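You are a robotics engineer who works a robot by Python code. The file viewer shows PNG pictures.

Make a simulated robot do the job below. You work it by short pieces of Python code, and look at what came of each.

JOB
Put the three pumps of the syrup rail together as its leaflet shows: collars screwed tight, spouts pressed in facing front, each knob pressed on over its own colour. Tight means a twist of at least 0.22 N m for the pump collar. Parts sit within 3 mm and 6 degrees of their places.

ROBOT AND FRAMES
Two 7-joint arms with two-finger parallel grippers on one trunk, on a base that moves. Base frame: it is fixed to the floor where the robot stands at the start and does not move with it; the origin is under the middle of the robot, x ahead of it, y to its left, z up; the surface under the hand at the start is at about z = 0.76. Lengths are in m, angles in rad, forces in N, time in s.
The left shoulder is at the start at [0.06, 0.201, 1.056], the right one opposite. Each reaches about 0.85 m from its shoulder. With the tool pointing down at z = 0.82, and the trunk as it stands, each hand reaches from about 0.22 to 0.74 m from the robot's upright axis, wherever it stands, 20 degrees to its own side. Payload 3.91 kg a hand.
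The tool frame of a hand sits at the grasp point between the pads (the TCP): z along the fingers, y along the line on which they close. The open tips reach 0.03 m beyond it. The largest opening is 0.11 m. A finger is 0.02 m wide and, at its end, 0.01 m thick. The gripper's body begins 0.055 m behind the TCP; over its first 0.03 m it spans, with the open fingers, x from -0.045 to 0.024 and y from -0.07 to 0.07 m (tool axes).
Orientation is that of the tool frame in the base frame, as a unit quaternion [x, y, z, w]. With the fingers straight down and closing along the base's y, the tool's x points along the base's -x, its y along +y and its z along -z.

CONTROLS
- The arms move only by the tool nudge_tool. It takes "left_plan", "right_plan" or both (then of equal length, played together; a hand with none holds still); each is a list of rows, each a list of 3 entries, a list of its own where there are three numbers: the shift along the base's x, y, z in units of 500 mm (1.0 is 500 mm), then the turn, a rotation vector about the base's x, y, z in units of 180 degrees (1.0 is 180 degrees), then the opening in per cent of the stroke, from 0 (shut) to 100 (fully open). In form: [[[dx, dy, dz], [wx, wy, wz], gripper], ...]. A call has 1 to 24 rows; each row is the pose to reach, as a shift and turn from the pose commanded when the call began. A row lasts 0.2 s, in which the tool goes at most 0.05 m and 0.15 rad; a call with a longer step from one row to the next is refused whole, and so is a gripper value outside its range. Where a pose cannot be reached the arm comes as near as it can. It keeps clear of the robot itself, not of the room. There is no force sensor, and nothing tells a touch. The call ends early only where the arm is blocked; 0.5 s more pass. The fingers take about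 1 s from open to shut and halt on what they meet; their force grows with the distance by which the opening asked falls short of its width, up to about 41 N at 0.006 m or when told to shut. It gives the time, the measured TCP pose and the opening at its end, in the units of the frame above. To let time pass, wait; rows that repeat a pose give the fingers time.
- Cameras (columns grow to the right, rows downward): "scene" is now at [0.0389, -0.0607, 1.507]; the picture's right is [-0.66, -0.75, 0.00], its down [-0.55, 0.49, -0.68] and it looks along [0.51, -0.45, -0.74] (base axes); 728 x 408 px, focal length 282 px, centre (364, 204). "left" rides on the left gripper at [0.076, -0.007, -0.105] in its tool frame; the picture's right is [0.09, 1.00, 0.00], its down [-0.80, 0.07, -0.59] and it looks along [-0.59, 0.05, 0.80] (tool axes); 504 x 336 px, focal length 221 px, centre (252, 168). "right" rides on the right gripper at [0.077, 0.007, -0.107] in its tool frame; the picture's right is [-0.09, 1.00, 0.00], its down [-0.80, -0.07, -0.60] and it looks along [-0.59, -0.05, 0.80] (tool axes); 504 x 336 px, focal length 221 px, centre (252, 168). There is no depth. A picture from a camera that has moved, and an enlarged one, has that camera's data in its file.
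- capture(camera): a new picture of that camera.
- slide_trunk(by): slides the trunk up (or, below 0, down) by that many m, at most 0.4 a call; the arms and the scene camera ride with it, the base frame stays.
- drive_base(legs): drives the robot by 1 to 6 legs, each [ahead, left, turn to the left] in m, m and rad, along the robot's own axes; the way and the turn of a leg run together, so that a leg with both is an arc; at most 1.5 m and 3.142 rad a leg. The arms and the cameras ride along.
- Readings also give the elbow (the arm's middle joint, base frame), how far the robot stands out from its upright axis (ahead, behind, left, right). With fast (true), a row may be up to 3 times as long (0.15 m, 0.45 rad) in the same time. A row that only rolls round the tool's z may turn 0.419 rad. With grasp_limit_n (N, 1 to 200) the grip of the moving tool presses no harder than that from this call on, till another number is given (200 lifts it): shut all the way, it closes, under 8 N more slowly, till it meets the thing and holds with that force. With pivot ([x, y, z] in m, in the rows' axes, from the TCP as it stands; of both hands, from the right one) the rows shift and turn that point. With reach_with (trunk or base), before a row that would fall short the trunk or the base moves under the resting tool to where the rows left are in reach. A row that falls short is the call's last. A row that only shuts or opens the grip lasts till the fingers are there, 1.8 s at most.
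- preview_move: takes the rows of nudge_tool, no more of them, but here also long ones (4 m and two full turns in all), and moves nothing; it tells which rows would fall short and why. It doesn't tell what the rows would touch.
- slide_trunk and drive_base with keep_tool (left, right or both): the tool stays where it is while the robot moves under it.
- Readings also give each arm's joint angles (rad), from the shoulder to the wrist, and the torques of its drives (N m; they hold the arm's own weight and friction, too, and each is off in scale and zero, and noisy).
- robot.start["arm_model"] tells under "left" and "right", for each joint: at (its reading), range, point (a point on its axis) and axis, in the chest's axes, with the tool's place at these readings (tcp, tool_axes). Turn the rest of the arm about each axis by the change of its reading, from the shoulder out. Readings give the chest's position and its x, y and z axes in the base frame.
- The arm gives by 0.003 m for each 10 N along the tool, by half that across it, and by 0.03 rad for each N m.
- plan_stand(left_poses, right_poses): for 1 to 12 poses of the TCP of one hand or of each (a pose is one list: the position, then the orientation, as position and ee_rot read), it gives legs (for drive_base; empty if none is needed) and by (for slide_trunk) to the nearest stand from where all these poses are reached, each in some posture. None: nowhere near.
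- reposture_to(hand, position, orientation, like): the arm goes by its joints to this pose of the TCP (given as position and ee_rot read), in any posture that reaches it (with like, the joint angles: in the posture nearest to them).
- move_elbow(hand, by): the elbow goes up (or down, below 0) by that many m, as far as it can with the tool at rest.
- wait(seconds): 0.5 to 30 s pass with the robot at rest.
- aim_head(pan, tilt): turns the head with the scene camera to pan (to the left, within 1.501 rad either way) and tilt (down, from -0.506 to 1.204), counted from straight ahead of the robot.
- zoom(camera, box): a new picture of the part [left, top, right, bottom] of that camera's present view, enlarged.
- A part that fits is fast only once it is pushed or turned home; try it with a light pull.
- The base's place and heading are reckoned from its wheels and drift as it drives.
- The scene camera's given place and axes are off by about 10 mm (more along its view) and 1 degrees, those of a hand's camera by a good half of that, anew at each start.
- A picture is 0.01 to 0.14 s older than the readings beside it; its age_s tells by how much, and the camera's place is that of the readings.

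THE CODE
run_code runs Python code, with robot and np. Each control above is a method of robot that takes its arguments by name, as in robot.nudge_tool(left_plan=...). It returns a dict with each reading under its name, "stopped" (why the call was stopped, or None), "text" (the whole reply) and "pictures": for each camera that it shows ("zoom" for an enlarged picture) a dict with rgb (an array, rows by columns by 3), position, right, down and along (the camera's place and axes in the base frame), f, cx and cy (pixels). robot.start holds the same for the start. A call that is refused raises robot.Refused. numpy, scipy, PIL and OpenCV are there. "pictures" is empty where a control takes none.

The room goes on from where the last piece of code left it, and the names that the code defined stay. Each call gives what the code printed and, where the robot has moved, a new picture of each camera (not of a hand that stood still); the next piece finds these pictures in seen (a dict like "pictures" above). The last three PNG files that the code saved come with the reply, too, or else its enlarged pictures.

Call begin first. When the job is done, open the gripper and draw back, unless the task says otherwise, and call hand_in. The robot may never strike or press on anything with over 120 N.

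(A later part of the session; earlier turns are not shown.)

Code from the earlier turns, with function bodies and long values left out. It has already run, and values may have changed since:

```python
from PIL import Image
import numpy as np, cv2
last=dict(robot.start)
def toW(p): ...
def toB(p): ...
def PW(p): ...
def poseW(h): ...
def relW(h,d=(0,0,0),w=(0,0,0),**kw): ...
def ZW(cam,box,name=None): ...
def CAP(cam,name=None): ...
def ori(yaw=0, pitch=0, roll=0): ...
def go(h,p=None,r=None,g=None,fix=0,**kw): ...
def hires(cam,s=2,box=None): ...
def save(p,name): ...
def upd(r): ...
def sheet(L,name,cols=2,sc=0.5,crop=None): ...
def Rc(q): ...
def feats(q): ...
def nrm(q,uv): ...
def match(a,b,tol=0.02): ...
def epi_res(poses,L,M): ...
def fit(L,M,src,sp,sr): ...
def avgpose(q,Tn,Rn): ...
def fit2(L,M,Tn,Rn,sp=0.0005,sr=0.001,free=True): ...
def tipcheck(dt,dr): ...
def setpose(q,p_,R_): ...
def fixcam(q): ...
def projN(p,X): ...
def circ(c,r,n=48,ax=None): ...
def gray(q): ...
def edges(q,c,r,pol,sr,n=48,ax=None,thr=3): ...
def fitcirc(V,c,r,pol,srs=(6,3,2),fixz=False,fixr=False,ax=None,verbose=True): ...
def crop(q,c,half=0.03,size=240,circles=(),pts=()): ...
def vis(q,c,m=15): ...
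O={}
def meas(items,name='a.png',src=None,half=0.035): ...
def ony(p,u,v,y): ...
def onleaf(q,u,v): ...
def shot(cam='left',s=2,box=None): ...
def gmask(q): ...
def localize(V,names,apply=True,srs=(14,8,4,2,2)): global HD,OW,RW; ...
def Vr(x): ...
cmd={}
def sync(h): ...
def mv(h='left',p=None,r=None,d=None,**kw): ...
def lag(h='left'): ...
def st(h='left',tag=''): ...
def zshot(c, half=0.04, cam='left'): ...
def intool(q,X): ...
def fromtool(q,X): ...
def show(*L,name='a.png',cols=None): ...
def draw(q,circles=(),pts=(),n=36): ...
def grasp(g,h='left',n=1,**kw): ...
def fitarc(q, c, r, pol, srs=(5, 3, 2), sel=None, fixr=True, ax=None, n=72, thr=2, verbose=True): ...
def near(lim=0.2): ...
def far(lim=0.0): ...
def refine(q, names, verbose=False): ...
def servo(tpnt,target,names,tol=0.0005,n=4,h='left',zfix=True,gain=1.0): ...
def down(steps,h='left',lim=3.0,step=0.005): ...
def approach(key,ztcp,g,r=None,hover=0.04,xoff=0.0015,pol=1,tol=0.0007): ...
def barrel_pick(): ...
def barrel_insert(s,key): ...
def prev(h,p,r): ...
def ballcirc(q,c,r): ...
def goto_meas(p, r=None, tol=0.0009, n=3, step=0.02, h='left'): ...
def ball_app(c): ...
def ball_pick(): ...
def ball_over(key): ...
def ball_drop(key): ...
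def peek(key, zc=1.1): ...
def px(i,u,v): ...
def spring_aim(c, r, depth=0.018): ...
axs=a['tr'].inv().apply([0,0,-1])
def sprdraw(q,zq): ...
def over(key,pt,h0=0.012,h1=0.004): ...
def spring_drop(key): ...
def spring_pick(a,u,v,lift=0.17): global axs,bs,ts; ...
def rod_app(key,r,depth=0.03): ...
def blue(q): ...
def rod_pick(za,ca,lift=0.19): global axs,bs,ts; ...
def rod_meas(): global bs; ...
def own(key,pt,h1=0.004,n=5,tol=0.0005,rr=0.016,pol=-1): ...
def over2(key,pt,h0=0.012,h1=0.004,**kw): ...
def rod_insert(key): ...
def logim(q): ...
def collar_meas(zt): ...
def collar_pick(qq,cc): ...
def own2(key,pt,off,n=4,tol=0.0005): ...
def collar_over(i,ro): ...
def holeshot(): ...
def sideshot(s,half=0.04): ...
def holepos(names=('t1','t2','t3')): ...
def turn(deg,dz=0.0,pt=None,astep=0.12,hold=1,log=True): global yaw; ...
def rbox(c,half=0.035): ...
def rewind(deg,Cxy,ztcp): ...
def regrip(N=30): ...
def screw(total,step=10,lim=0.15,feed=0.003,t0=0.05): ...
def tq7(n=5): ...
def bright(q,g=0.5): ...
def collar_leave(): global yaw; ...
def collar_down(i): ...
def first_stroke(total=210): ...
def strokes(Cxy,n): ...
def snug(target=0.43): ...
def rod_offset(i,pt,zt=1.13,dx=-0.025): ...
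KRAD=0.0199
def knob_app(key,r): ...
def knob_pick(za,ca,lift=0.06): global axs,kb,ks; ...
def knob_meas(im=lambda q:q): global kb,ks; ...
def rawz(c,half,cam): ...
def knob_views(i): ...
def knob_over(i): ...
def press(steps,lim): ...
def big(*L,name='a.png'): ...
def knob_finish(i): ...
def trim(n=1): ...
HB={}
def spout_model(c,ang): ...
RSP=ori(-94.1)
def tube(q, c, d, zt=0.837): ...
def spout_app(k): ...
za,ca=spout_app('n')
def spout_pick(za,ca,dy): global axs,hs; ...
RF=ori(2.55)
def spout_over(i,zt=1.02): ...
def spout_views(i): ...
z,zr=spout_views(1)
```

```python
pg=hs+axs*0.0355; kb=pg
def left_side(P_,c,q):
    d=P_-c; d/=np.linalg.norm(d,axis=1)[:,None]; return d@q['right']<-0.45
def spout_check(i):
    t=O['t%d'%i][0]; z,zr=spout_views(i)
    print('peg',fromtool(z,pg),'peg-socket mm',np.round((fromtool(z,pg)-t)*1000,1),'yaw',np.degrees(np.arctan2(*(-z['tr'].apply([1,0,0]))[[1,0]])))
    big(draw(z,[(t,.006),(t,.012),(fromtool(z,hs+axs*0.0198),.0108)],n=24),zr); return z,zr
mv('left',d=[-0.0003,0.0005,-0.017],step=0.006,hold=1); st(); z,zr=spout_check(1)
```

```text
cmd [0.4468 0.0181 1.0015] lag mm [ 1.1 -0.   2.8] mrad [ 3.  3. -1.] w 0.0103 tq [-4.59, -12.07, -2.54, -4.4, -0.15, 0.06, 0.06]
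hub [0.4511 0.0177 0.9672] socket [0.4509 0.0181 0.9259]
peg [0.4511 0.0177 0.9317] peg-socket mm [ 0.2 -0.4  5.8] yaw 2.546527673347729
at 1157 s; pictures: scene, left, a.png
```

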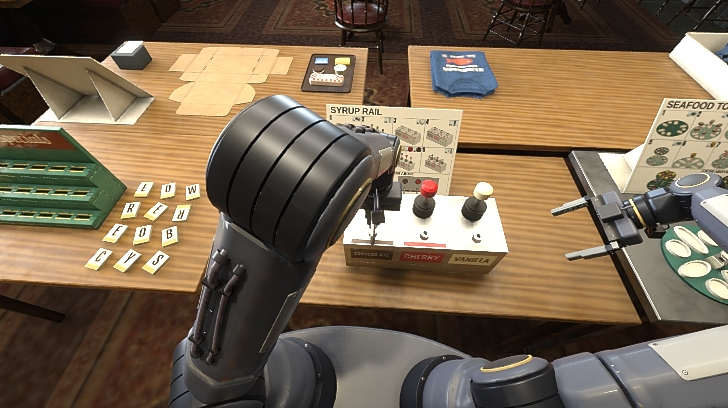

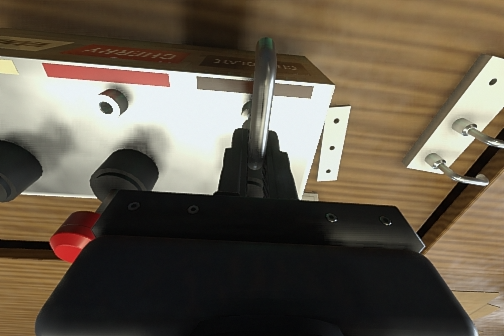

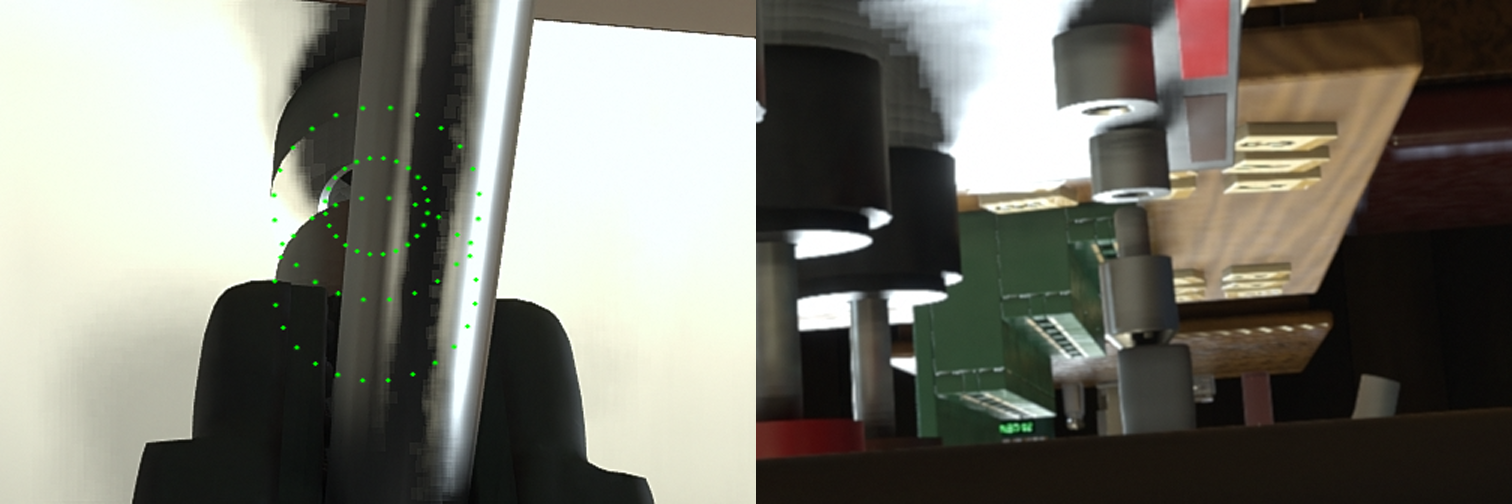

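```python
box=rbox(O['t1'][0]+[0,0,.015],0.03)
ims=press([0.005,0.003,0.003,0.003,0.003],5.5)
p,r=poseW('left'); zb=(p+r.apply(kb))[2]
if zb<0.918: ims+=press([0.003,0.003,0.002,0.002,0.002,0.002],10.2)
show(*ims[-6:])
```

```text
cmd [0.4468 0.0181 0.9965] lag mm [2.3 0.2 1.7] mrad [ 4.  1. -1.] w 0.0103 tq [-3.97, -11.26, -2.52, -3.97, -0.06, -0.08, 0.04]
   part z 0.9257
 cmd [0.4468 0.0181 0.9935] lag mm [1.3 0.1 3.2] mrad [2. 7. 1.] w 0.0103 tq [-3.74, -11.7, -2.6, -4.74, -0.12, -0.22, 0.04]
   part z 0.9242
 cmd [0.4468 0.0181 0.9905] lag mm [0.3 0.2 2.5] mrad [3. 3. 1.] w 0.0103 tq [-4.03, -11.61, -2.37, -4.18, -0.04, -0.11, 0.02]
   part z 0.9205
 cmd [0.4468 0.0181 0.9875] lag mm [0.7 0.3 2.1] mrad [3. 3. 1.] w 0.0103 tq [-4.38, -11.41, -2.47, -4.43, -0.1, 0.08, 0.09]
   part z 0.9171
 cmd [0.4468 0.0181 0.9845] lag mm [ 0.5 -0.8  3.7] mrad [7. 4. 1.] w 0.0103 tq [-5.0, -11.78, -2.31, -4.98, 0.12, -0.17, 0.08]
   part z 0.9157
 cmd [0.4468 0.0181 0.9815] lag mm [3.1 0.9 2.9] mrad [3. 5. 1.] w 0.0103 tq [-4.57, -11.14, -1.16, -4.38, 0.36, 0.15, 0.01]
   part z 0.9119
 cmd [0.4468 0.0181 0.9785] lag mm [3.1 0.9 5.9] mrad [3. 5. 1.] w 0.0103 tq [-4.35, -7.97, -0.17, -2.72, 0.53, -0.52, 0.13]
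   part z 0.9119
 cmd [0.4468 0.0181 0.9765] lag mm [3.1 0.9 7.9] mrad [1. 2. 1.] w 0.0103 tq [-2.69, -6.7, -0.11, -1.45, 0.37, -0.64, 0.01]
   part z 0.9119
 cmd [0.4468 0.0181 0.9745] lag mm [3.1 0.9 9.8] mrad [1. 2. 1.] w 0.0103 tq [-3.04, -4.92, 0.4, 0.19, 0.37, -0.46, 0.11]
   part z 0.9118
 cmd [0.4468 0.0181 0.9725] lag mm [ 3.1  0.9 11.8] mrad [-2.  1. -1.] w 0.0103 tq [-2.36, -2.97, 1.24, 0.85, 0.47, -0.48, 0.06]
   part z 0.9118
at 1164 s; pictures: scene, left, a.png
```

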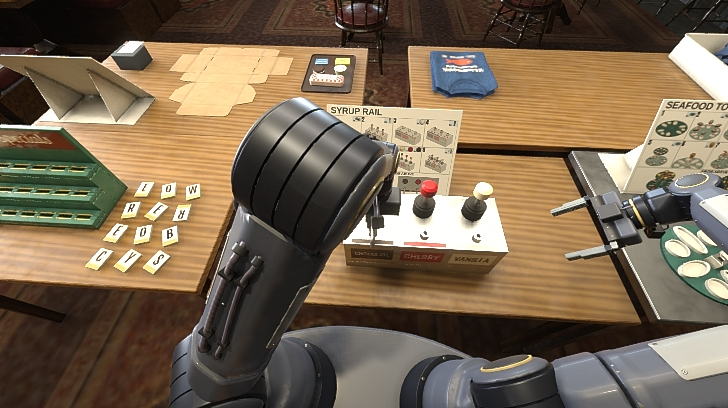

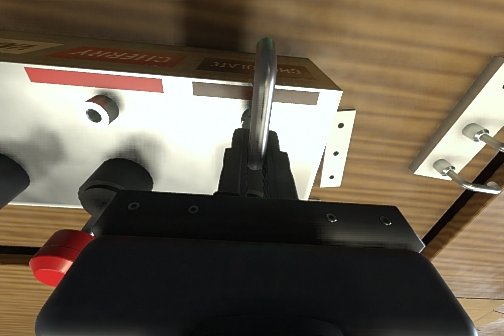

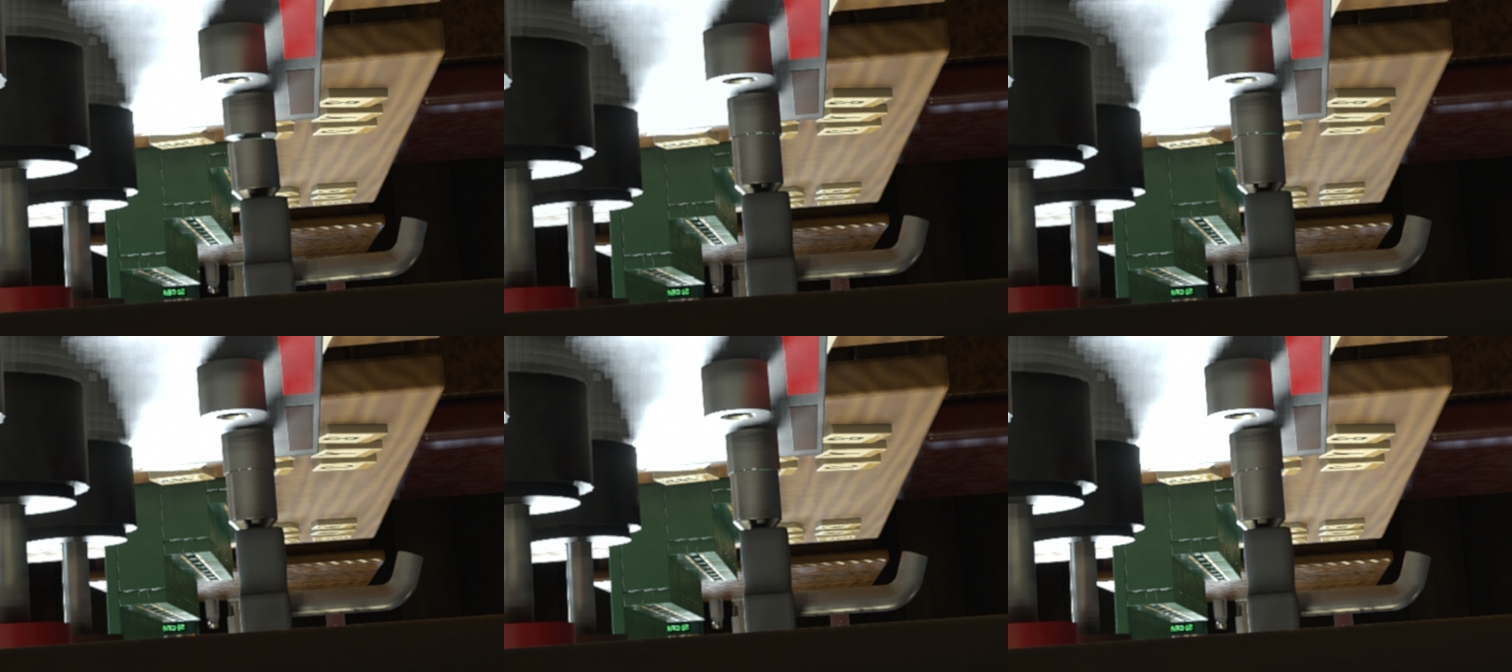

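```python
def spout_finish(i,base=2.5):
    l=(lag()[0][2]-base)/1000
    mv('left',d=[0,0,l],step=0.003,hold=1); st()
    mv('left',d=[0,0,0.002],step=0.002,hold=2); st(); a=ZW('right',box)
    mv('left',d=[0,0,-0.010],step=0.003,hold=2); st()
    mv('left',d=[0,0,0.008],step=0.003,hold=1); st()
    grasp(28); mv('left',d=[0,0,0.06],step=0.015,hold=1); b=ZW('right',box)
    t=O['t%d'%i][0]; z=zshot(t+[-0.025,0,.05],0.05); c=np.r_[t[:2],0.9259+0.0198]
    show(a,b,draw(z,[(c,.0108)],tube(z,c,RF.apply([1,0,0]))))
spout_finish(1)
```

```text
cmd [0.4468 0.0181 0.9818] lag mm [3.1 0.9 2.5] mrad [-0.  2. -1.] w 0.0103 tq [-5.8, -10.82, -0.47, -3.77, 0.44, 0.21, 0.1]
 cmd [0.4468 0.0181 0.9838] lag mm [3.1 0.9 0.5] mrad [-0.  2. -1.] w 0.0103 tq [-6.85, -13.0, -0.06, -5.0, 0.81, 0.41, 0.08]
 cmd [0.4468 0.0181 0.9738] lag mm [ 3.1  0.9 10.5] mrad [4. 1. 1.] w 0.0103 tq [-2.5, -4.79, 1.46, 0.47, 0.55, 0.31, -0.03]
 cmd [0.4468 0.0181 0.9818] lag mm [3.1 0.9 2.5] mrad [4. 1. 1.] w 0.0103 tq [-5.42, -9.94, -0.5, -3.35, 0.44, 0.16, 0.07]
at 1170 s; pictures: scene, left, a.png
```

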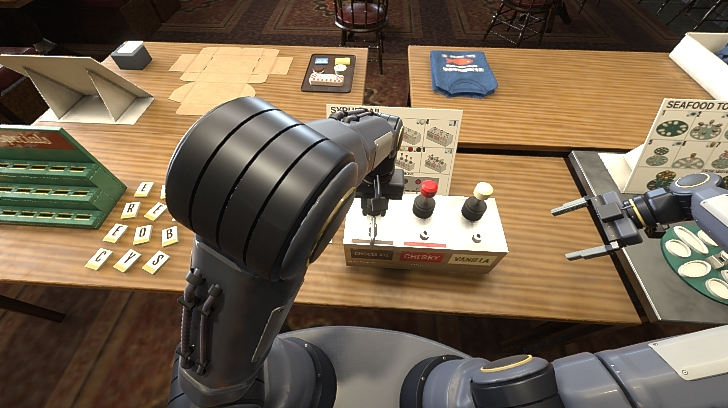

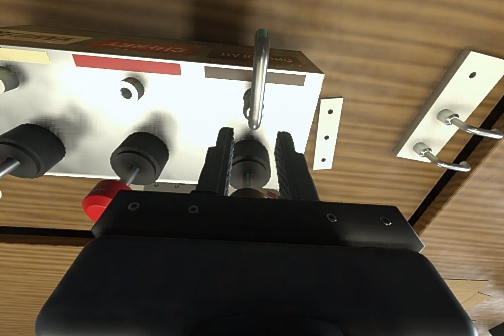

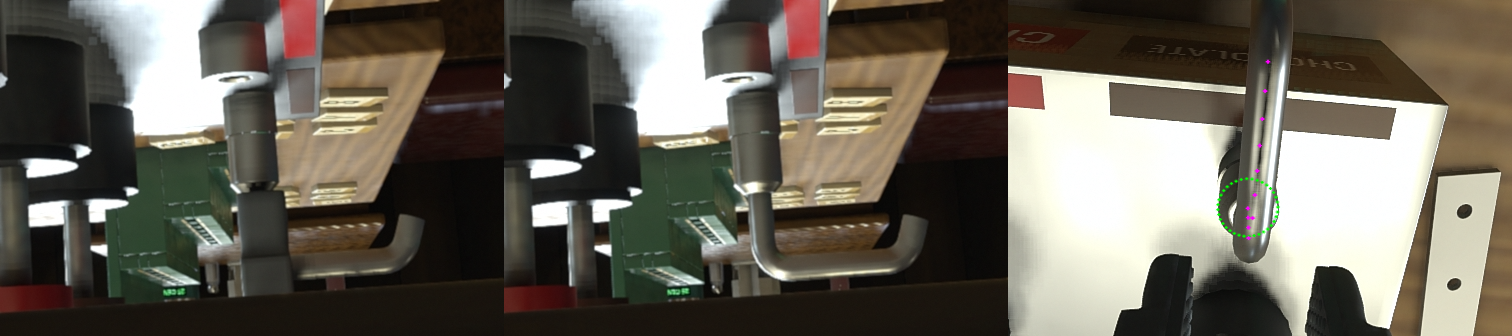

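```python
mv('left',d=[-0.01,0,0.04]); mv('left',[0.45,0.22,1.08],ori(-20)); mv('left',[0.48,0.37,0.97],RSP); print(toW(last['left_elbow']),last['left_joint angles'])
za,ca=spout_app('m'); print(intool(za,ca))
```

```text
[0.2686 0.2903 1.3963] [-0.054, 0.552, -0.541, 1.709, -0.066, 0.813, -2.009]
 goto err [ 1.5 -0.8 -0.6]
trim [-1. -1. -0.] [ 1.  2. -0.]
 goto err [0.2 0.2 0.1]
 cmd [0.48   0.3775 0.8346] lag mm [ 0.3 -0.2  1.9] mrad [ 0.  0. -0.] w 0.0312 tq [-5.3, -15.48, -0.82, -2.39, -0.15, 0.02, 0.0]
[-0.0019 -0.0004  0.0366]
at 1182 s; pictures: scene, left, a.png
```

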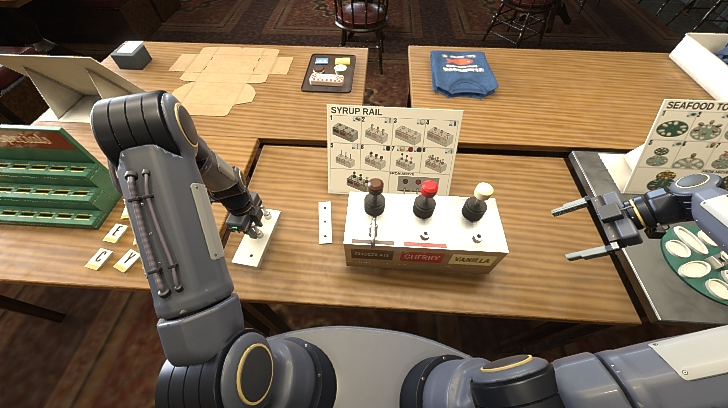

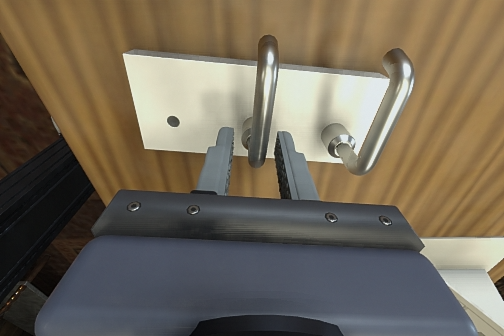

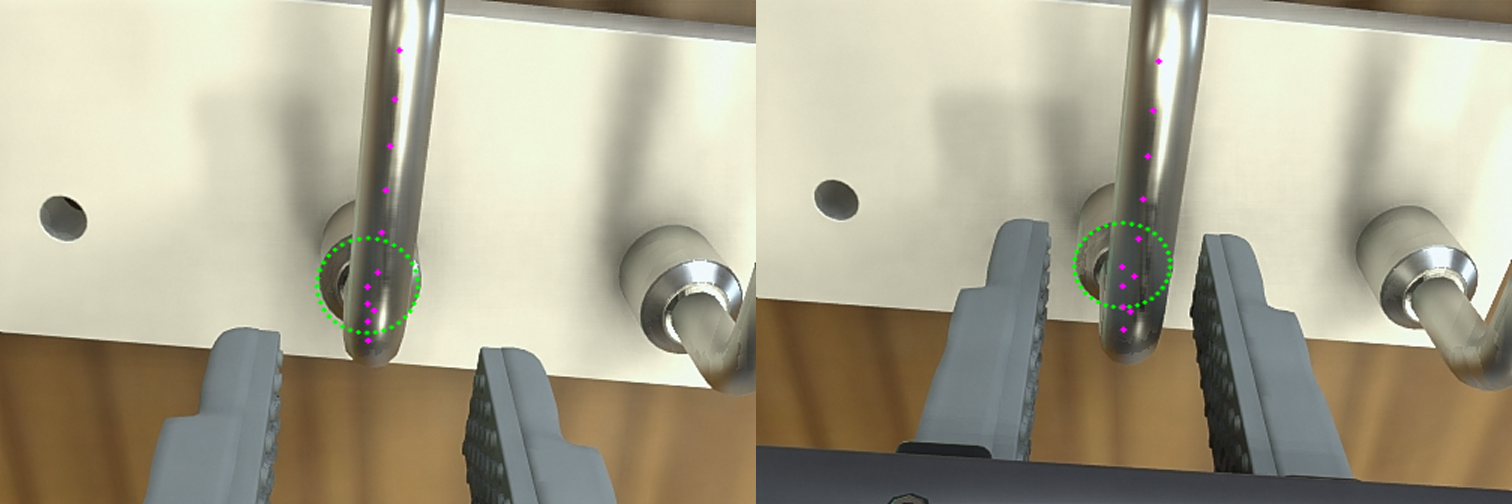

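```python
show(*spout_pick(za,ca,0.0011),name='b.png')
pg=hs+axs*0.0355; kb=pg
spout_over(2); mv('left',d=[0,0,-0.0175],step=0.006,hold=1); st(); z,zr=spout_check(2)
```

```text
cmd [0.4811 0.3775 0.8346] lag mm [1.1 0.5 2.2] mrad [-2.  1. -0.] w 0.0103 tq [-4.92, -14.73, -1.23, -2.45, -0.2, -0.18, 0.02]
 cmd [0.4811 0.3775 0.8426] lag mm [1.3 0.9 1.4] mrad [ 1.  2. -0.] w 0.0103 tq [-5.98, -15.18, -1.25, -2.59, -0.19, -0.1, 0.07]
 cmd [0.4811 0.3775 0.8676] lag mm [1.5 0.6 2.1] mrad [ 1.  2. -0.] w 0.0103 tq [-5.57, -14.46, -0.93, -3.12, -0.15, 0.04, 0.01]
 goto err [ 0.4 -0.3  1. ]
trim [-2.  0.  1.] [2. 0. 1.]
 goto err [0.7 0.3 0.2]
 cmd [ 0.4536 -0.116   1.0183] lag mm [ 0.2 -0.3  1.6] mrad [ 4.  1. -1.] w 0.0103 tq [-4.64, -15.64, -2.42, -4.84, -0.11, -0.07, 0.09]
 cmd [ 0.4536 -0.116   1.0008] lag mm [ 0.7 -0.1  1. ] mrad [ 2.  0. -1.] w 0.0103 tq [-4.75, -15.99, -2.51, -4.59, -0.09, -0.07, 0.08]
hub [ 0.4563 -0.1166  0.9653] socket [ 0.4567 -0.1164  0.9262]
peg [ 0.4563 -0.1165  0.9298] peg-socket mm [-0.4 -0.1  3.6] yaw 2.4790605088126467
at 1200 s; pictures: scene, left, b.png, a.png
```

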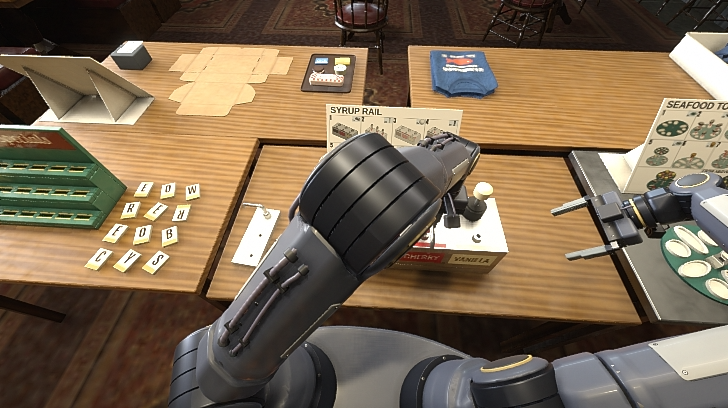

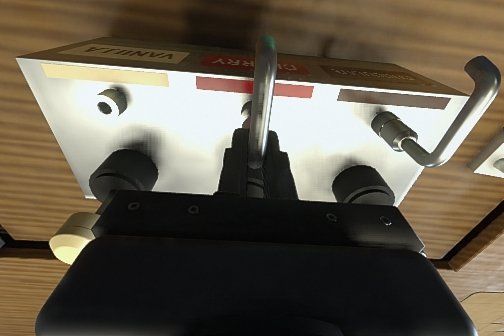

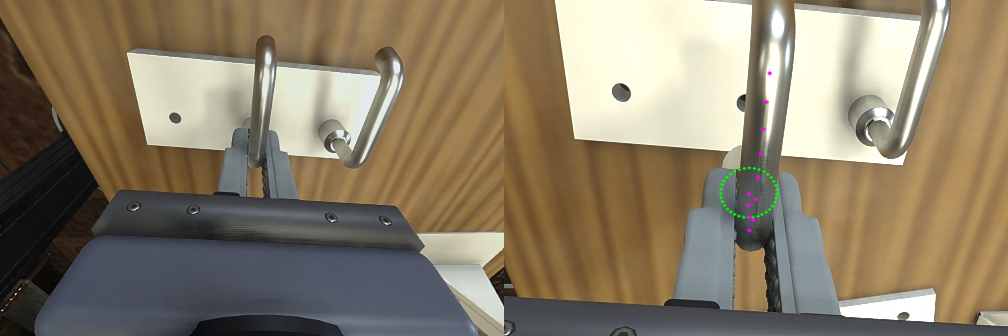

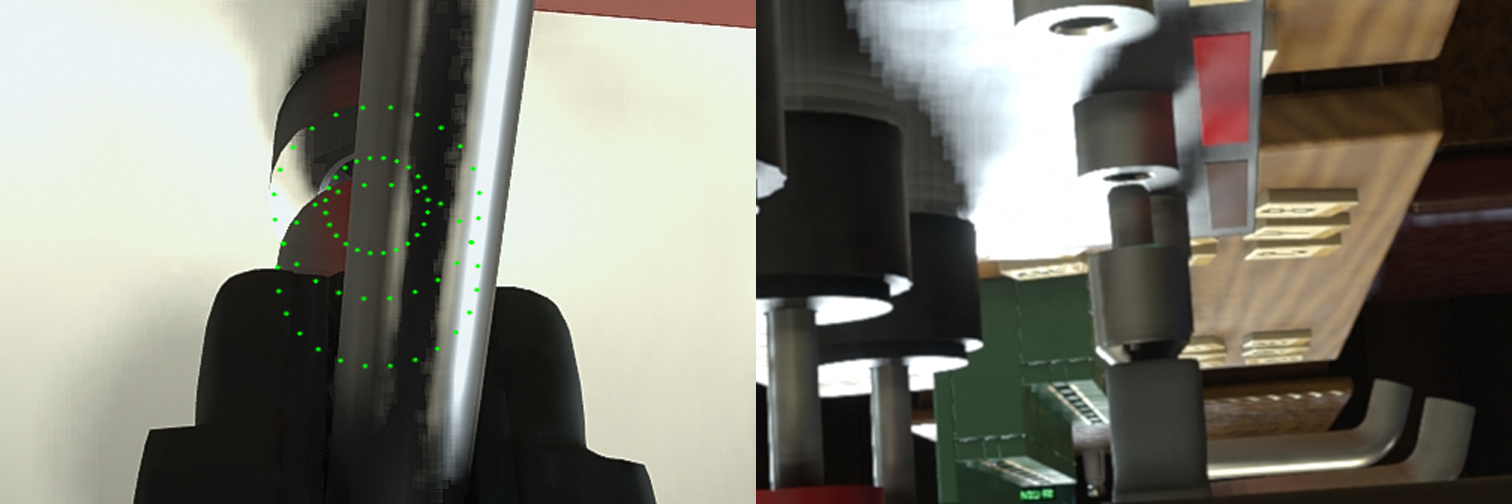

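```python
def spout_press(i):
    global box
    box=rbox(O['t%d'%i][0]+[0,0,.015],0.03); base=lag()[0][2]
    ims=press([0.004,0.003,0.003,0.003,0.003],5.5)
    p,r=poseW('left'); zb=(p+r.apply(kb))[2]
    if zb<0.918: ims+=press([0.003,0.003,0.002,0.002,0.002,0.002],10.0)
    show(*ims[-3:])
mv('left',d=[0,-0.0003,0]); spout_press(2)
```

```text
cmd [ 0.4536 -0.1163  0.9968] lag mm [ 1.8 -0.5  2. ] mrad [ 0.  0. -1.] w 0.0103 tq [-3.53, -15.79, -2.56, -4.4, -0.18, -0.18, 0.01]
   part z 0.9267
 cmd [ 0.4536 -0.1163  0.9938] lag mm [1.9 0.9 0.4] mrad [ 1.  2. -1.] w 0.0103 tq [-3.86, -15.46, -2.68, -5.03, -0.2, -0.19, 0.02]
   part z 0.9221
 cmd [ 0.4536 -0.1163  0.9908] lag mm [ 1.5 -0.6  2.2] mrad [ 0.  0. -1.] w 0.0103 tq [-4.15, -15.38, -2.51, -4.99, -0.09, 0.01, 0.04]
   part z 0.9209
 cmd [ 0.4536 -0.1163  0.9878] lag mm [0.9 0.4 2.4] mrad [ 0.  0. -1.] w 0.0103 tq [-4.27, -15.09, -2.3, -4.55, -0.06, -0.09, 0.06]
   part z 0.9181
 cmd [ 0.4536 -0.1163  0.9848] lag mm [ 1.9 -0.4  2.6] mrad [ 0.  0. -1.] w 0.0103 tq [-4.21, -15.54, -2.28, -4.54, 0.02, -0.1, 0.03]
   part z 0.9153
 cmd [ 0.4536 -0.1163  0.9818] lag mm [2.5 0.1 2.8] mrad [-0.  2. -1.] w 0.0103 tq [-4.06, -14.42, -1.52, -3.89, 0.11, 0.54, -0.02]
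   part z 0.9125
 cmd [ 0.4536 -0.1163  0.9788] lag mm [2.5 0.1 5.8] mrad [-0.  2. -1.] w 0.0103 tq [-4.98, -11.13, 0.22, -1.4, 0.39, 0.5, 0.12]
   part z 0.9125
 cmd [ 0.4536 -0.1163  0.9768] lag mm [2.5 0.1 7.8] mrad [ 0.  0. -1.] w 0.0103 tq [-3.84, -8.54, 0.88, -1.22, 0.52, 0.35, 0.04]
   part z 0.9125
 cmd [ 0.4536 -0.1163  0.9748] lag mm [2.5 0.1 9.8] mrad [ 0.  0. -1.] w 0.0103 tq [-4.23, -7.01, 0.85, -0.24, 0.49, 0.06, 0.1]
   part z 0.9125
 cmd [ 0.4536 -0.1163  0.9728] lag mm [ 2.5  0.1 11.8] mrad [-2. -0. -1.] w 0.0103 tq [-2.94, -5.51, 0.09, 0.73, 0.24, -0.27, 0.01]
   part z 0.9125
at 1207 s; pictures: scene, left, a.png
```

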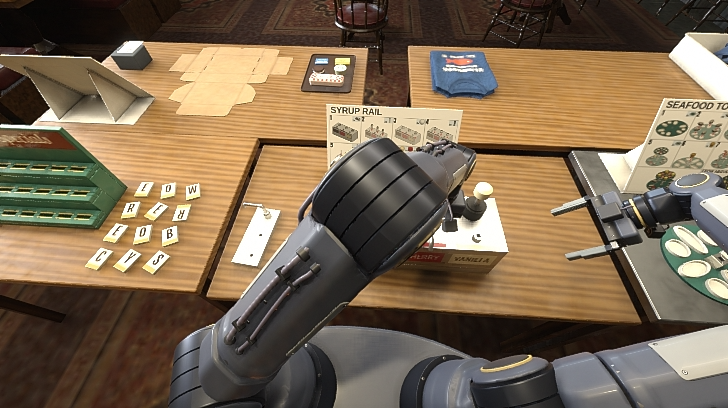

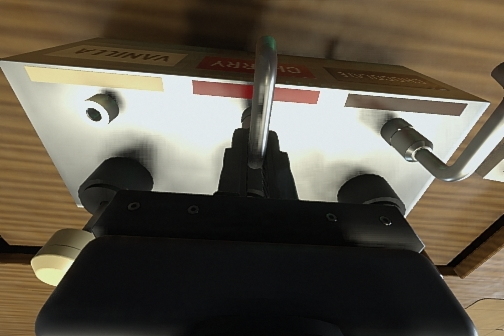

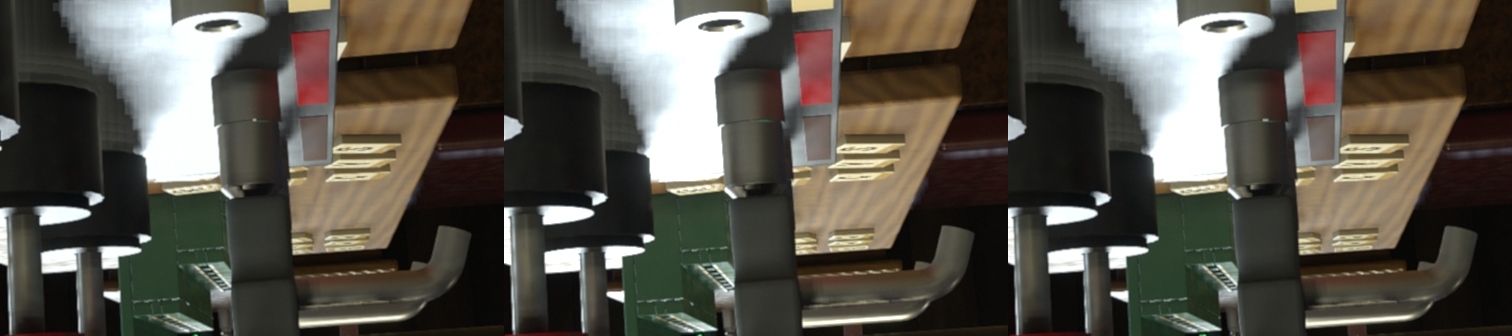

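```python
spout_finish(2,base=2.0)
import shutil; shutil.copy('a.png','b.png'); Image.open('a.png').save('b.png')
mv('left',d=[-0.01,0,0.04]); mv('left',[0.45,0.22,1.08],ori(-20)); mv('left',[0.54,0.37,0.97],RSP)
prev('left',[0.459,-0.25,1.09],RF)
za,ca=spout_app('f'); print(intool(za,ca))
```

```text
cmd [ 0.4536 -0.1163  0.9826] lag mm [2.6 0.  2. ] mrad [ 0.  0. -1.] w 0.0103 tq [-5.21, -14.59, -1.13, -3.44, 0.24, 0.29, 0.04]
 cmd [ 0.4536 -0.1163  0.9846] lag mm [2.6 0.  0. ] mrad [ 0.  0. -1.] w 0.0103 tq [-7.06, -15.88, -0.58, -4.29, 0.54, 0.69, 0.08]
 cmd [ 0.4536 -0.1163  0.9746] lag mm [ 2.4  0.1 10. ] mrad [ 0. -2. -1.] w 0.0103 tq [-4.3, -7.29, 0.76, -0.02, 0.51, 0.08, 0.08]
 cmd [ 0.4536 -0.1163  0.9826] lag mm [2.5 0.1 2. ] mrad [ 0. -2. -1.] w 0.0103 tq [-5.89, -15.93, -0.76, -3.41, 0.29, 1.06, 0.03]
[0.459, -0.25, 1.09] every row is in reach
 goto err [-0.8  0.9 -0.2]
trim [-2.  0. -3.] [ 3. -2.  3.]
 goto err [ 0.1  0.3 -0.7]
 cmd [0.551  0.372  0.8356] lag mm [0.7 0.2 1.5] mrad [ 3. -2.  3.] w 0.0311 tq [-5.81, -17.34, -0.64, -3.18, -0.16, 0.0, -0.02]
[-0.0018 -0.0006  0.0374]
at 1223 s; pictures: scene, left, b.png, a.png
```

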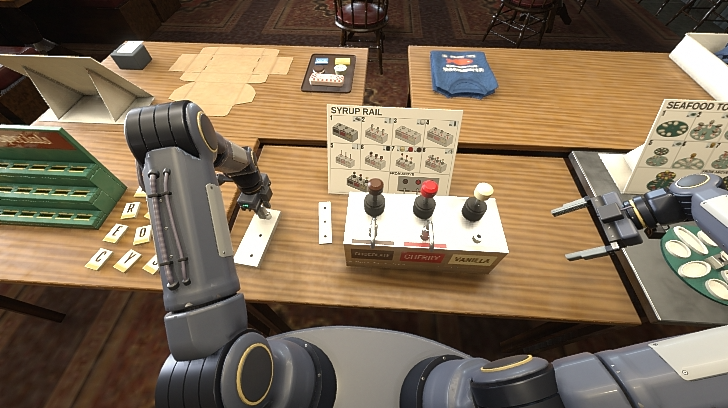

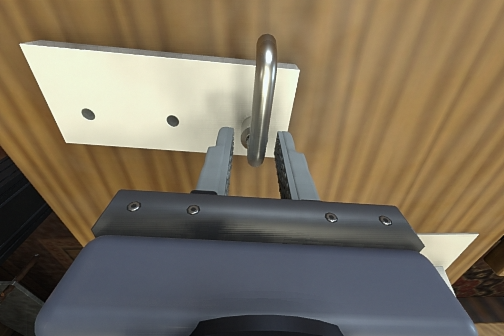

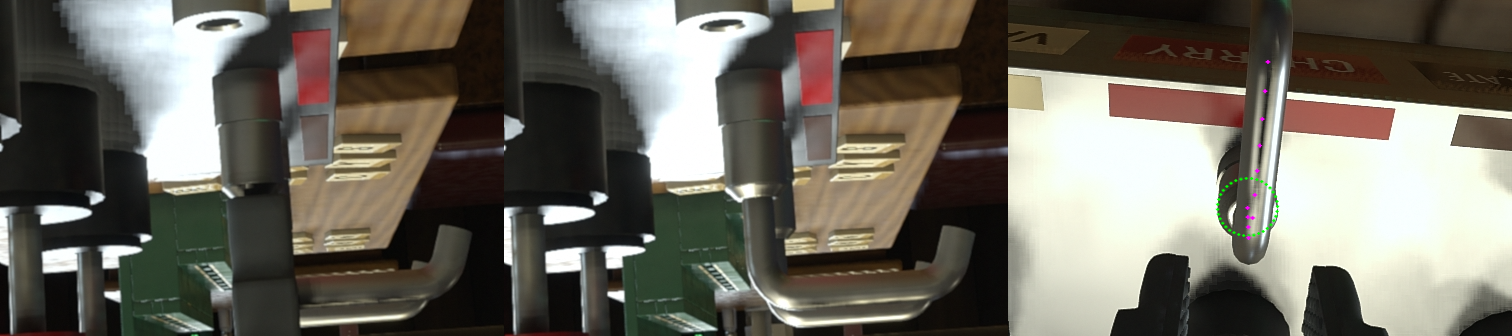

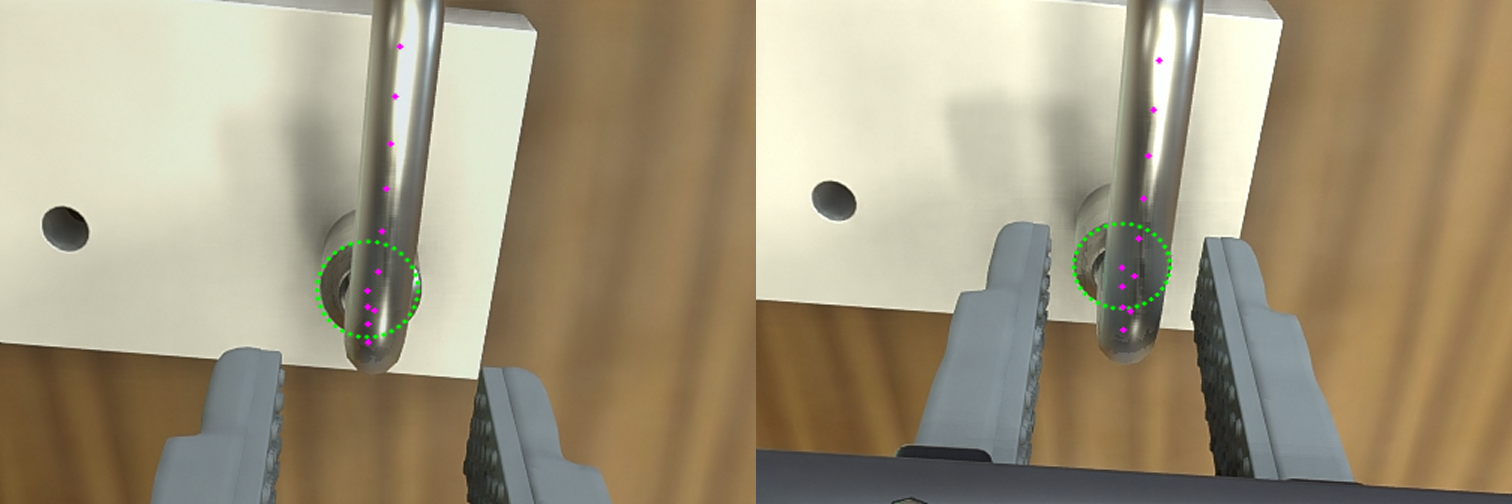

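```python
show(*spout_pick(za,ca,0.0004),name='b.png')
pg=hs+axs*0.0355; kb=pg
spout_over(3); mv('left',d=[0,0,-0.0165],step=0.006,hold=1); st(); z,zr=spout_check(3)
```

```text
cmd [0.5514 0.3719 0.8356] lag mm [0.7 0.5 1.7] mrad [-6.  2. -0.] w 0.0104 tq [-5.49, -17.0, -0.97, -2.78, -0.25, 0.01, 0.02]
 cmd [0.5514 0.3719 0.8436] lag mm [ 0.6 -0.8  2.3] mrad [-3.  2.  3.] w 0.0104 tq [-6.5, -17.41, -0.6, -3.56, -0.1, 0.02, 0.05]
 cmd [0.5514 0.3719 0.8686] lag mm [-0.4  0.8  2.1] mrad [-6.  2.  3.] w 0.0104 tq [-6.07, -16.3, -0.49, -4.17, -0.11, 0.06, 0.04]
 goto err [ 0.7 -0.3  0.1]
trim [-2.  4.  4.] [ 0. -2.  3.]
 goto err [ 0.3  0.7 -0.1]
 cmd [ 0.46   -0.2496  1.0186] lag mm [ 0.4 -0.2  1.7] mrad [ 3. -5.  3.] w 0.0104 tq [-4.68, -19.98, -2.35, -5.49, -0.13, 0.0, 0.03]
 cmd [ 0.46   -0.2496  1.0021] lag mm [-0.5  0.2  0.9] mrad [ 2. -1.  6.] w 0.0104 tq [-4.59, -20.01, -2.14, -5.1, -0.1, -0.08, 0.03]
hub [ 0.4617 -0.2504  0.9658] socket [ 0.4624 -0.2504  0.9274]
peg [ 0.4618 -0.2504  0.9303] peg-socket mm [-0.5  0.   3. ] yaw 2.8417636672669544
at 1242 s; pictures: scene, left, b.png, a.png
```

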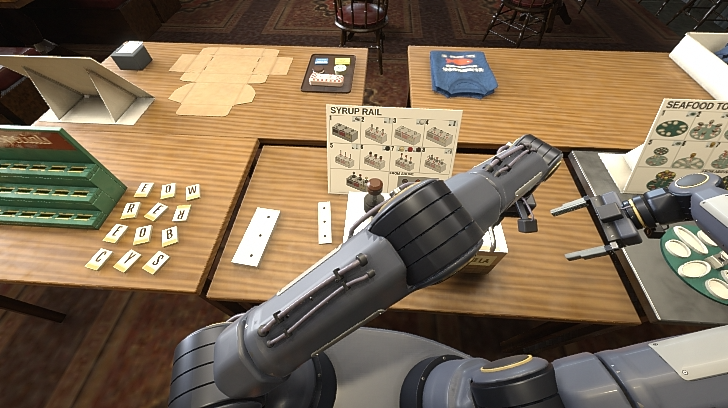

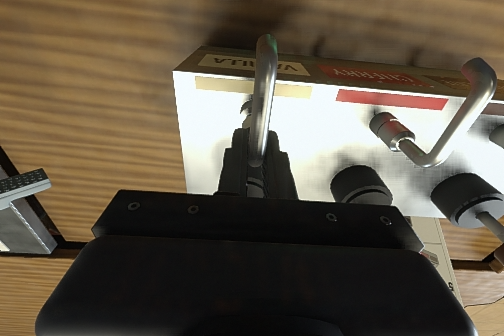

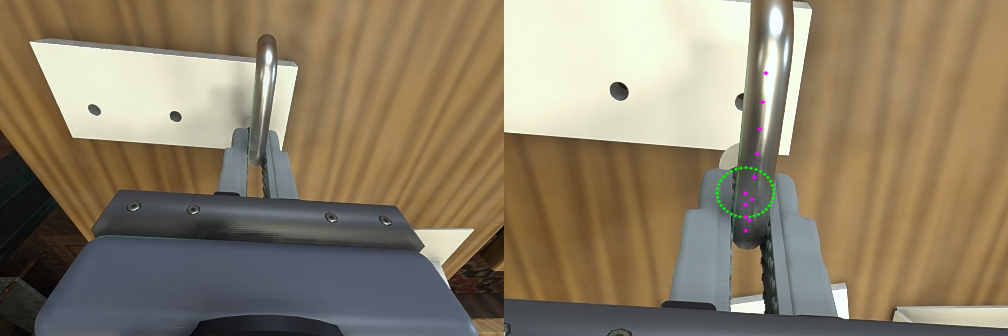

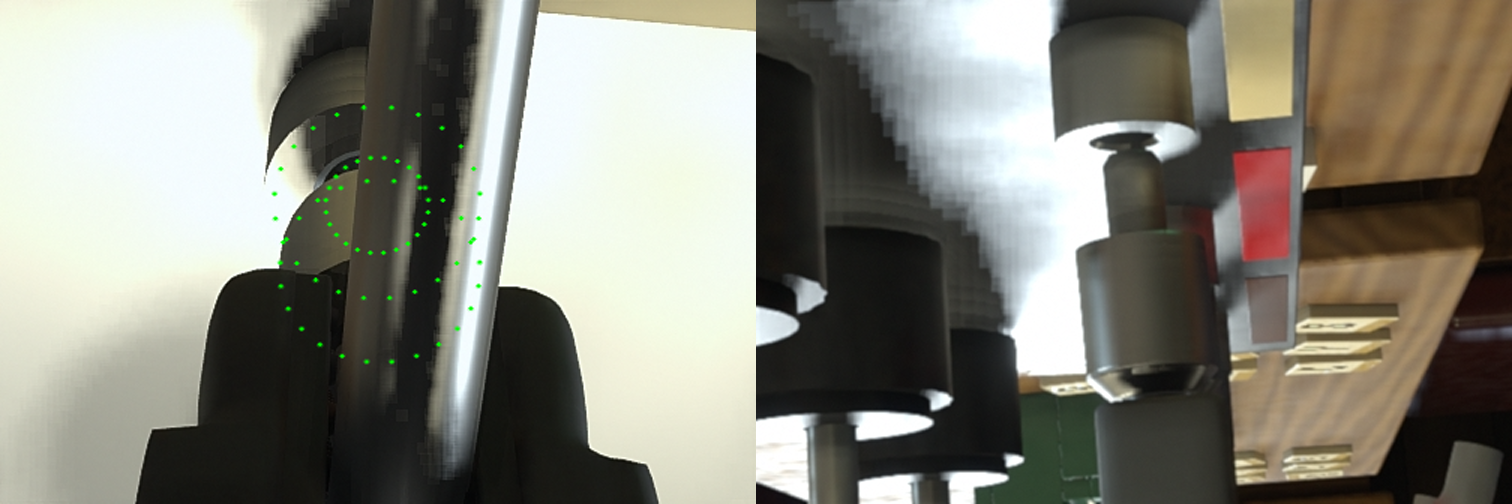

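```python
mv('left',d=[0.0009,-0.0011,0],hold=1); z,zr=spout_check(3)
```

```text
hub [ 0.4623 -0.2524  0.9673] socket [ 0.4624 -0.2504  0.9274]
peg [ 0.4626 -0.2524  0.9318] peg-socket mm [ 0.2 -2.   4.5] yaw 2.7685705714395623
at 1242 s; pictures: scene, a.png
```

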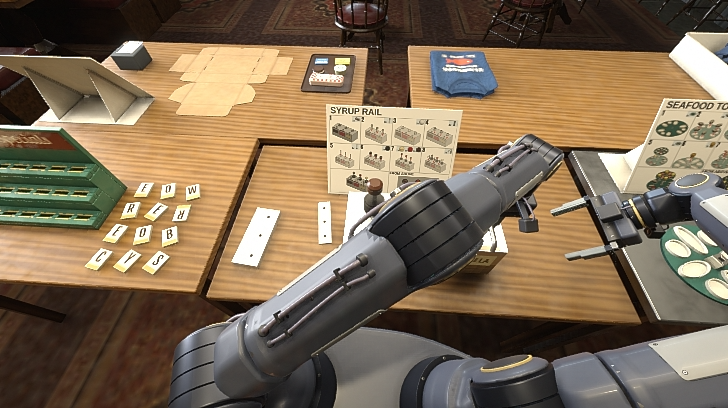

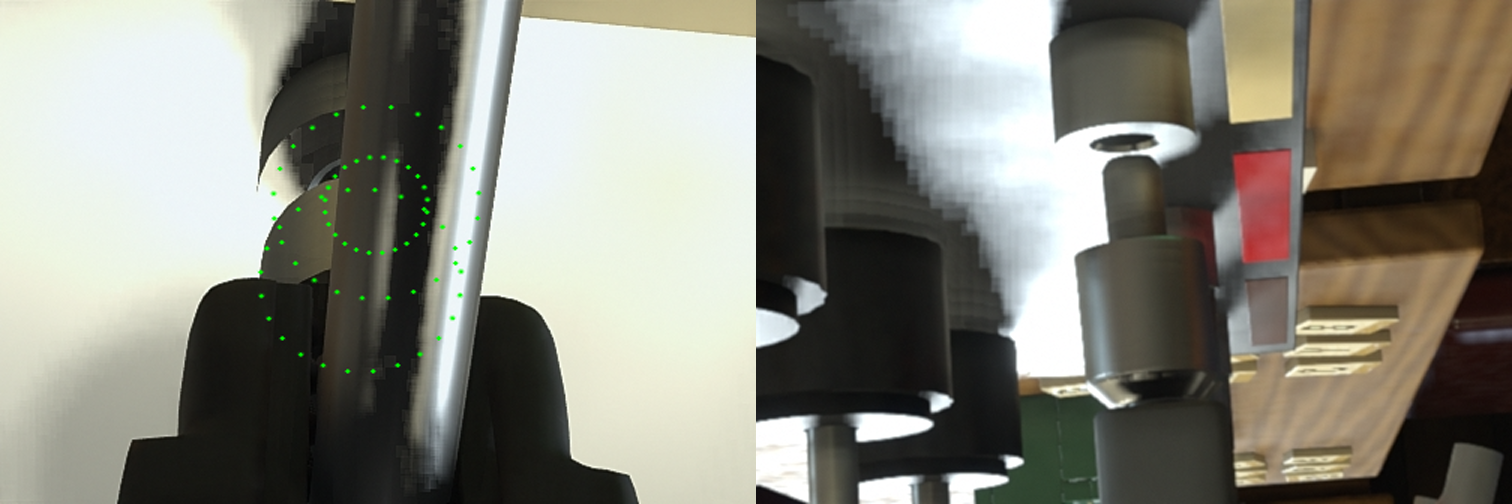

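```python
mv('left',d=[0.0005,0,0]); spout_press(3)
```

```text
cmd [ 0.4614 -0.2507  0.9981] lag mm [-0.9  0.7  1.1] mrad [ 3. -5.  6.] w 0.0104 tq [-4.34, -19.73, -2.18, -5.61, -0.07, -0.08, 0.07]
   part z 0.9263
 cmd [ 0.4614 -0.2507  0.9951] lag mm [0.  0.1 1. ] mrad [-0.  2.  3.] w 0.0104 tq [-2.89, -21.16, -3.29, -5.74, -0.64, 0.12, 0.01]
   part z 0.9232
 cmd [ 0.4614 -0.2507  0.9921] lag mm [-0.6  0.9  2.1] mrad [-2.  1.  3.] w 0.0104 tq [-3.92, -19.08, -2.75, -4.85, -0.47, 0.13, 0.06]
   part z 0.9213
 cmd [ 0.4614 -0.2507  0.9891] lag mm [0.3 0.5 3.2] mrad [-2. -0.  3.] w 0.0104 tq [-3.74, -18.9, -2.7, -4.48, -0.45, 0.25, 0.07]
   part z 0.9194
 cmd [ 0.4614 -0.2507  0.9861] lag mm [-0.4 -0.2  2.8] mrad [-2. -0.  3.] w 0.0104 tq [-3.67, -18.71, -2.71, -4.66, -0.5, 0.54, 0.07]
   part z 0.9160
 cmd [ 0.4614 -0.2507  0.9831] lag mm [ 0.9 -1.5  1.5] mrad [1. 2. 6.] w 0.0105 tq [-4.33, -19.91, -1.63, -5.15, -0.03, 1.07, -0.02]
   part z 0.9117
 cmd [ 0.4614 -0.2507  0.9801] lag mm [ 1.  -1.5  4.5] mrad [1. 2. 6.] w 0.0099 tq [-4.08, -16.27, -1.45, -2.3, -0.12, 0.51, 0.04]
   part z 0.9117
 cmd [ 0.4614 -0.2507  0.9781] lag mm [ 1.  -1.5  6.5] mrad [-0.  2.  3.] w 0.0099 tq [-3.47, -13.61, -1.19, -1.78, -0.1, 0.43, 0.05]
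   part z 0.9117
 cmd [ 0.4614 -0.2507  0.9761] lag mm [ 1.  -1.5  8.5] mrad [-2.  1.  3.] w 0.0099 tq [-3.09, -11.39, -0.92, -1.0, -0.11, 0.26, 0.04]
   part z 0.9117
 cmd [ 0.4614 -0.2507  0.9741] lag mm [ 1.  -1.5 10.5] mrad [-2.  1.  3.] w 0.0099 tq [-2.55, -8.95, -0.6, -0.42, -0.06, 0.1, 0.05]
   part z 0.9117
at 1250 s; pictures: scene, left, a.png
```

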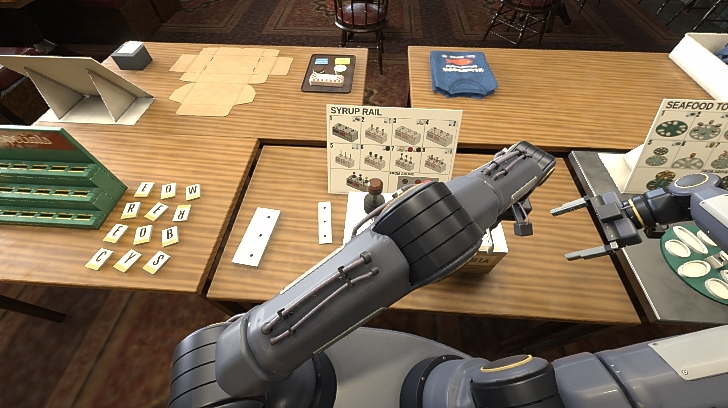

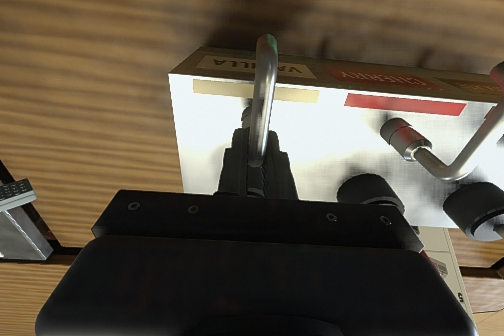

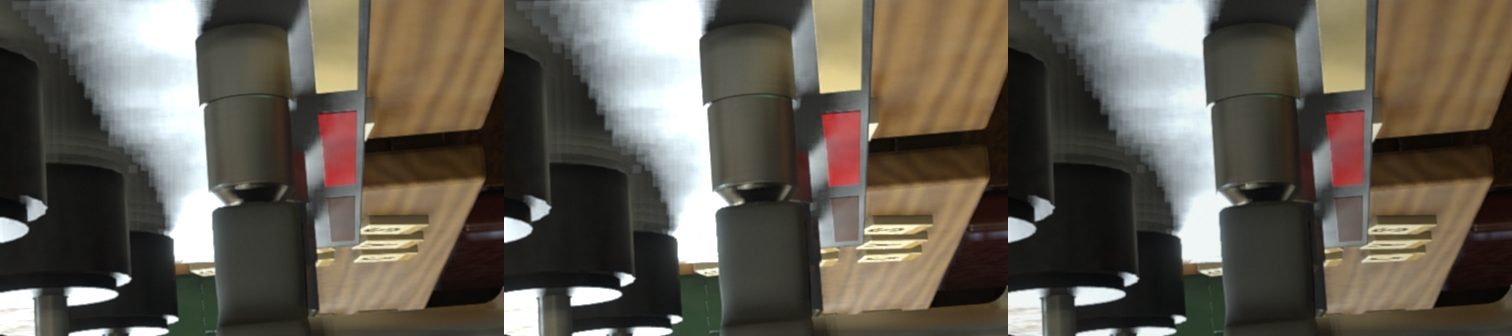

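```python
spout_finish(3,base=1.5)
mv('left',d=[-0.01,0,0.05]); FV=[]
for p_,r_ in (([0.45,-0.19,1.12],RF),([0.46,-0.04,1.14],RF),([0.45,0.08,1.10],ori(-40))):
    mv('left',p_,r_,hold=1); FV.append(shot())
for i in (1,2,3):
    c=np.r_[O['s%d'%i][0][:2],1.016]
    VV=[q for q in FV if vis(q,c)]
    if len(VV)>=1: O['k%d'%i]=fitcirc([logim(q) for q in VV],c,KRAD,0,(5,3,2),fixr=True)
ims=[]
for q in FV:
    pts=[]
    for i in (1,2,3): pts+=tube(q,np.r_[O['t%d'%i][0][:2],0.9457],RF.apply([1,0,0]))
    ims.append(draw(q,[O['k%d'%i] for i in (1,2,3)],pts))
sheet(ims,'b.png',1,1)
```

```text
cmd [ 0.4614 -0.2507  0.9831] lag mm [ 1.  -1.5  1.5] mrad [-2.  1.  3.] w 0.0099 tq [-4.57, -18.49, -1.8, -3.67, -0.18, 0.64, 0.05]
 cmd [ 0.4614 -0.2507  0.9851] lag mm [ 1.  -1.5 -0.5] mrad [-0.  2.  3.] w 0.0099 tq [-5.61, -21.66, -1.89, -5.73, 0.05, 0.68, 0.08]
 cmd [ 0.4614 -0.2507  0.9751] lag mm [ 1.  -1.6  9.5] mrad [-0.  2.  3.] w 0.0099 tq [-3.77, -11.8, -0.52, -1.95, 0.21, -0.26, 0.05]
 cmd [ 0.4614 -0.2507  0.9831] lag mm [ 1.  -1.5  1.5] mrad [-0.  2.  3.] w 0.0099 tq [-3.96, -18.69, -2.2, -3.91, -0.27, 0.11, 0.01]
c [0.5375 0.0244 1.0084] d 39.8 mm med 0.32 n [16]
c [ 0.5395 -0.1134  1.0151] d 39.8 mm med 0.16 n [41]
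c [ 0.5438 -0.2462  1.0173] d 39.8 mm med 0.02 n [45]
at 1262 s; pictures: scene, left, a.png, b.png
```

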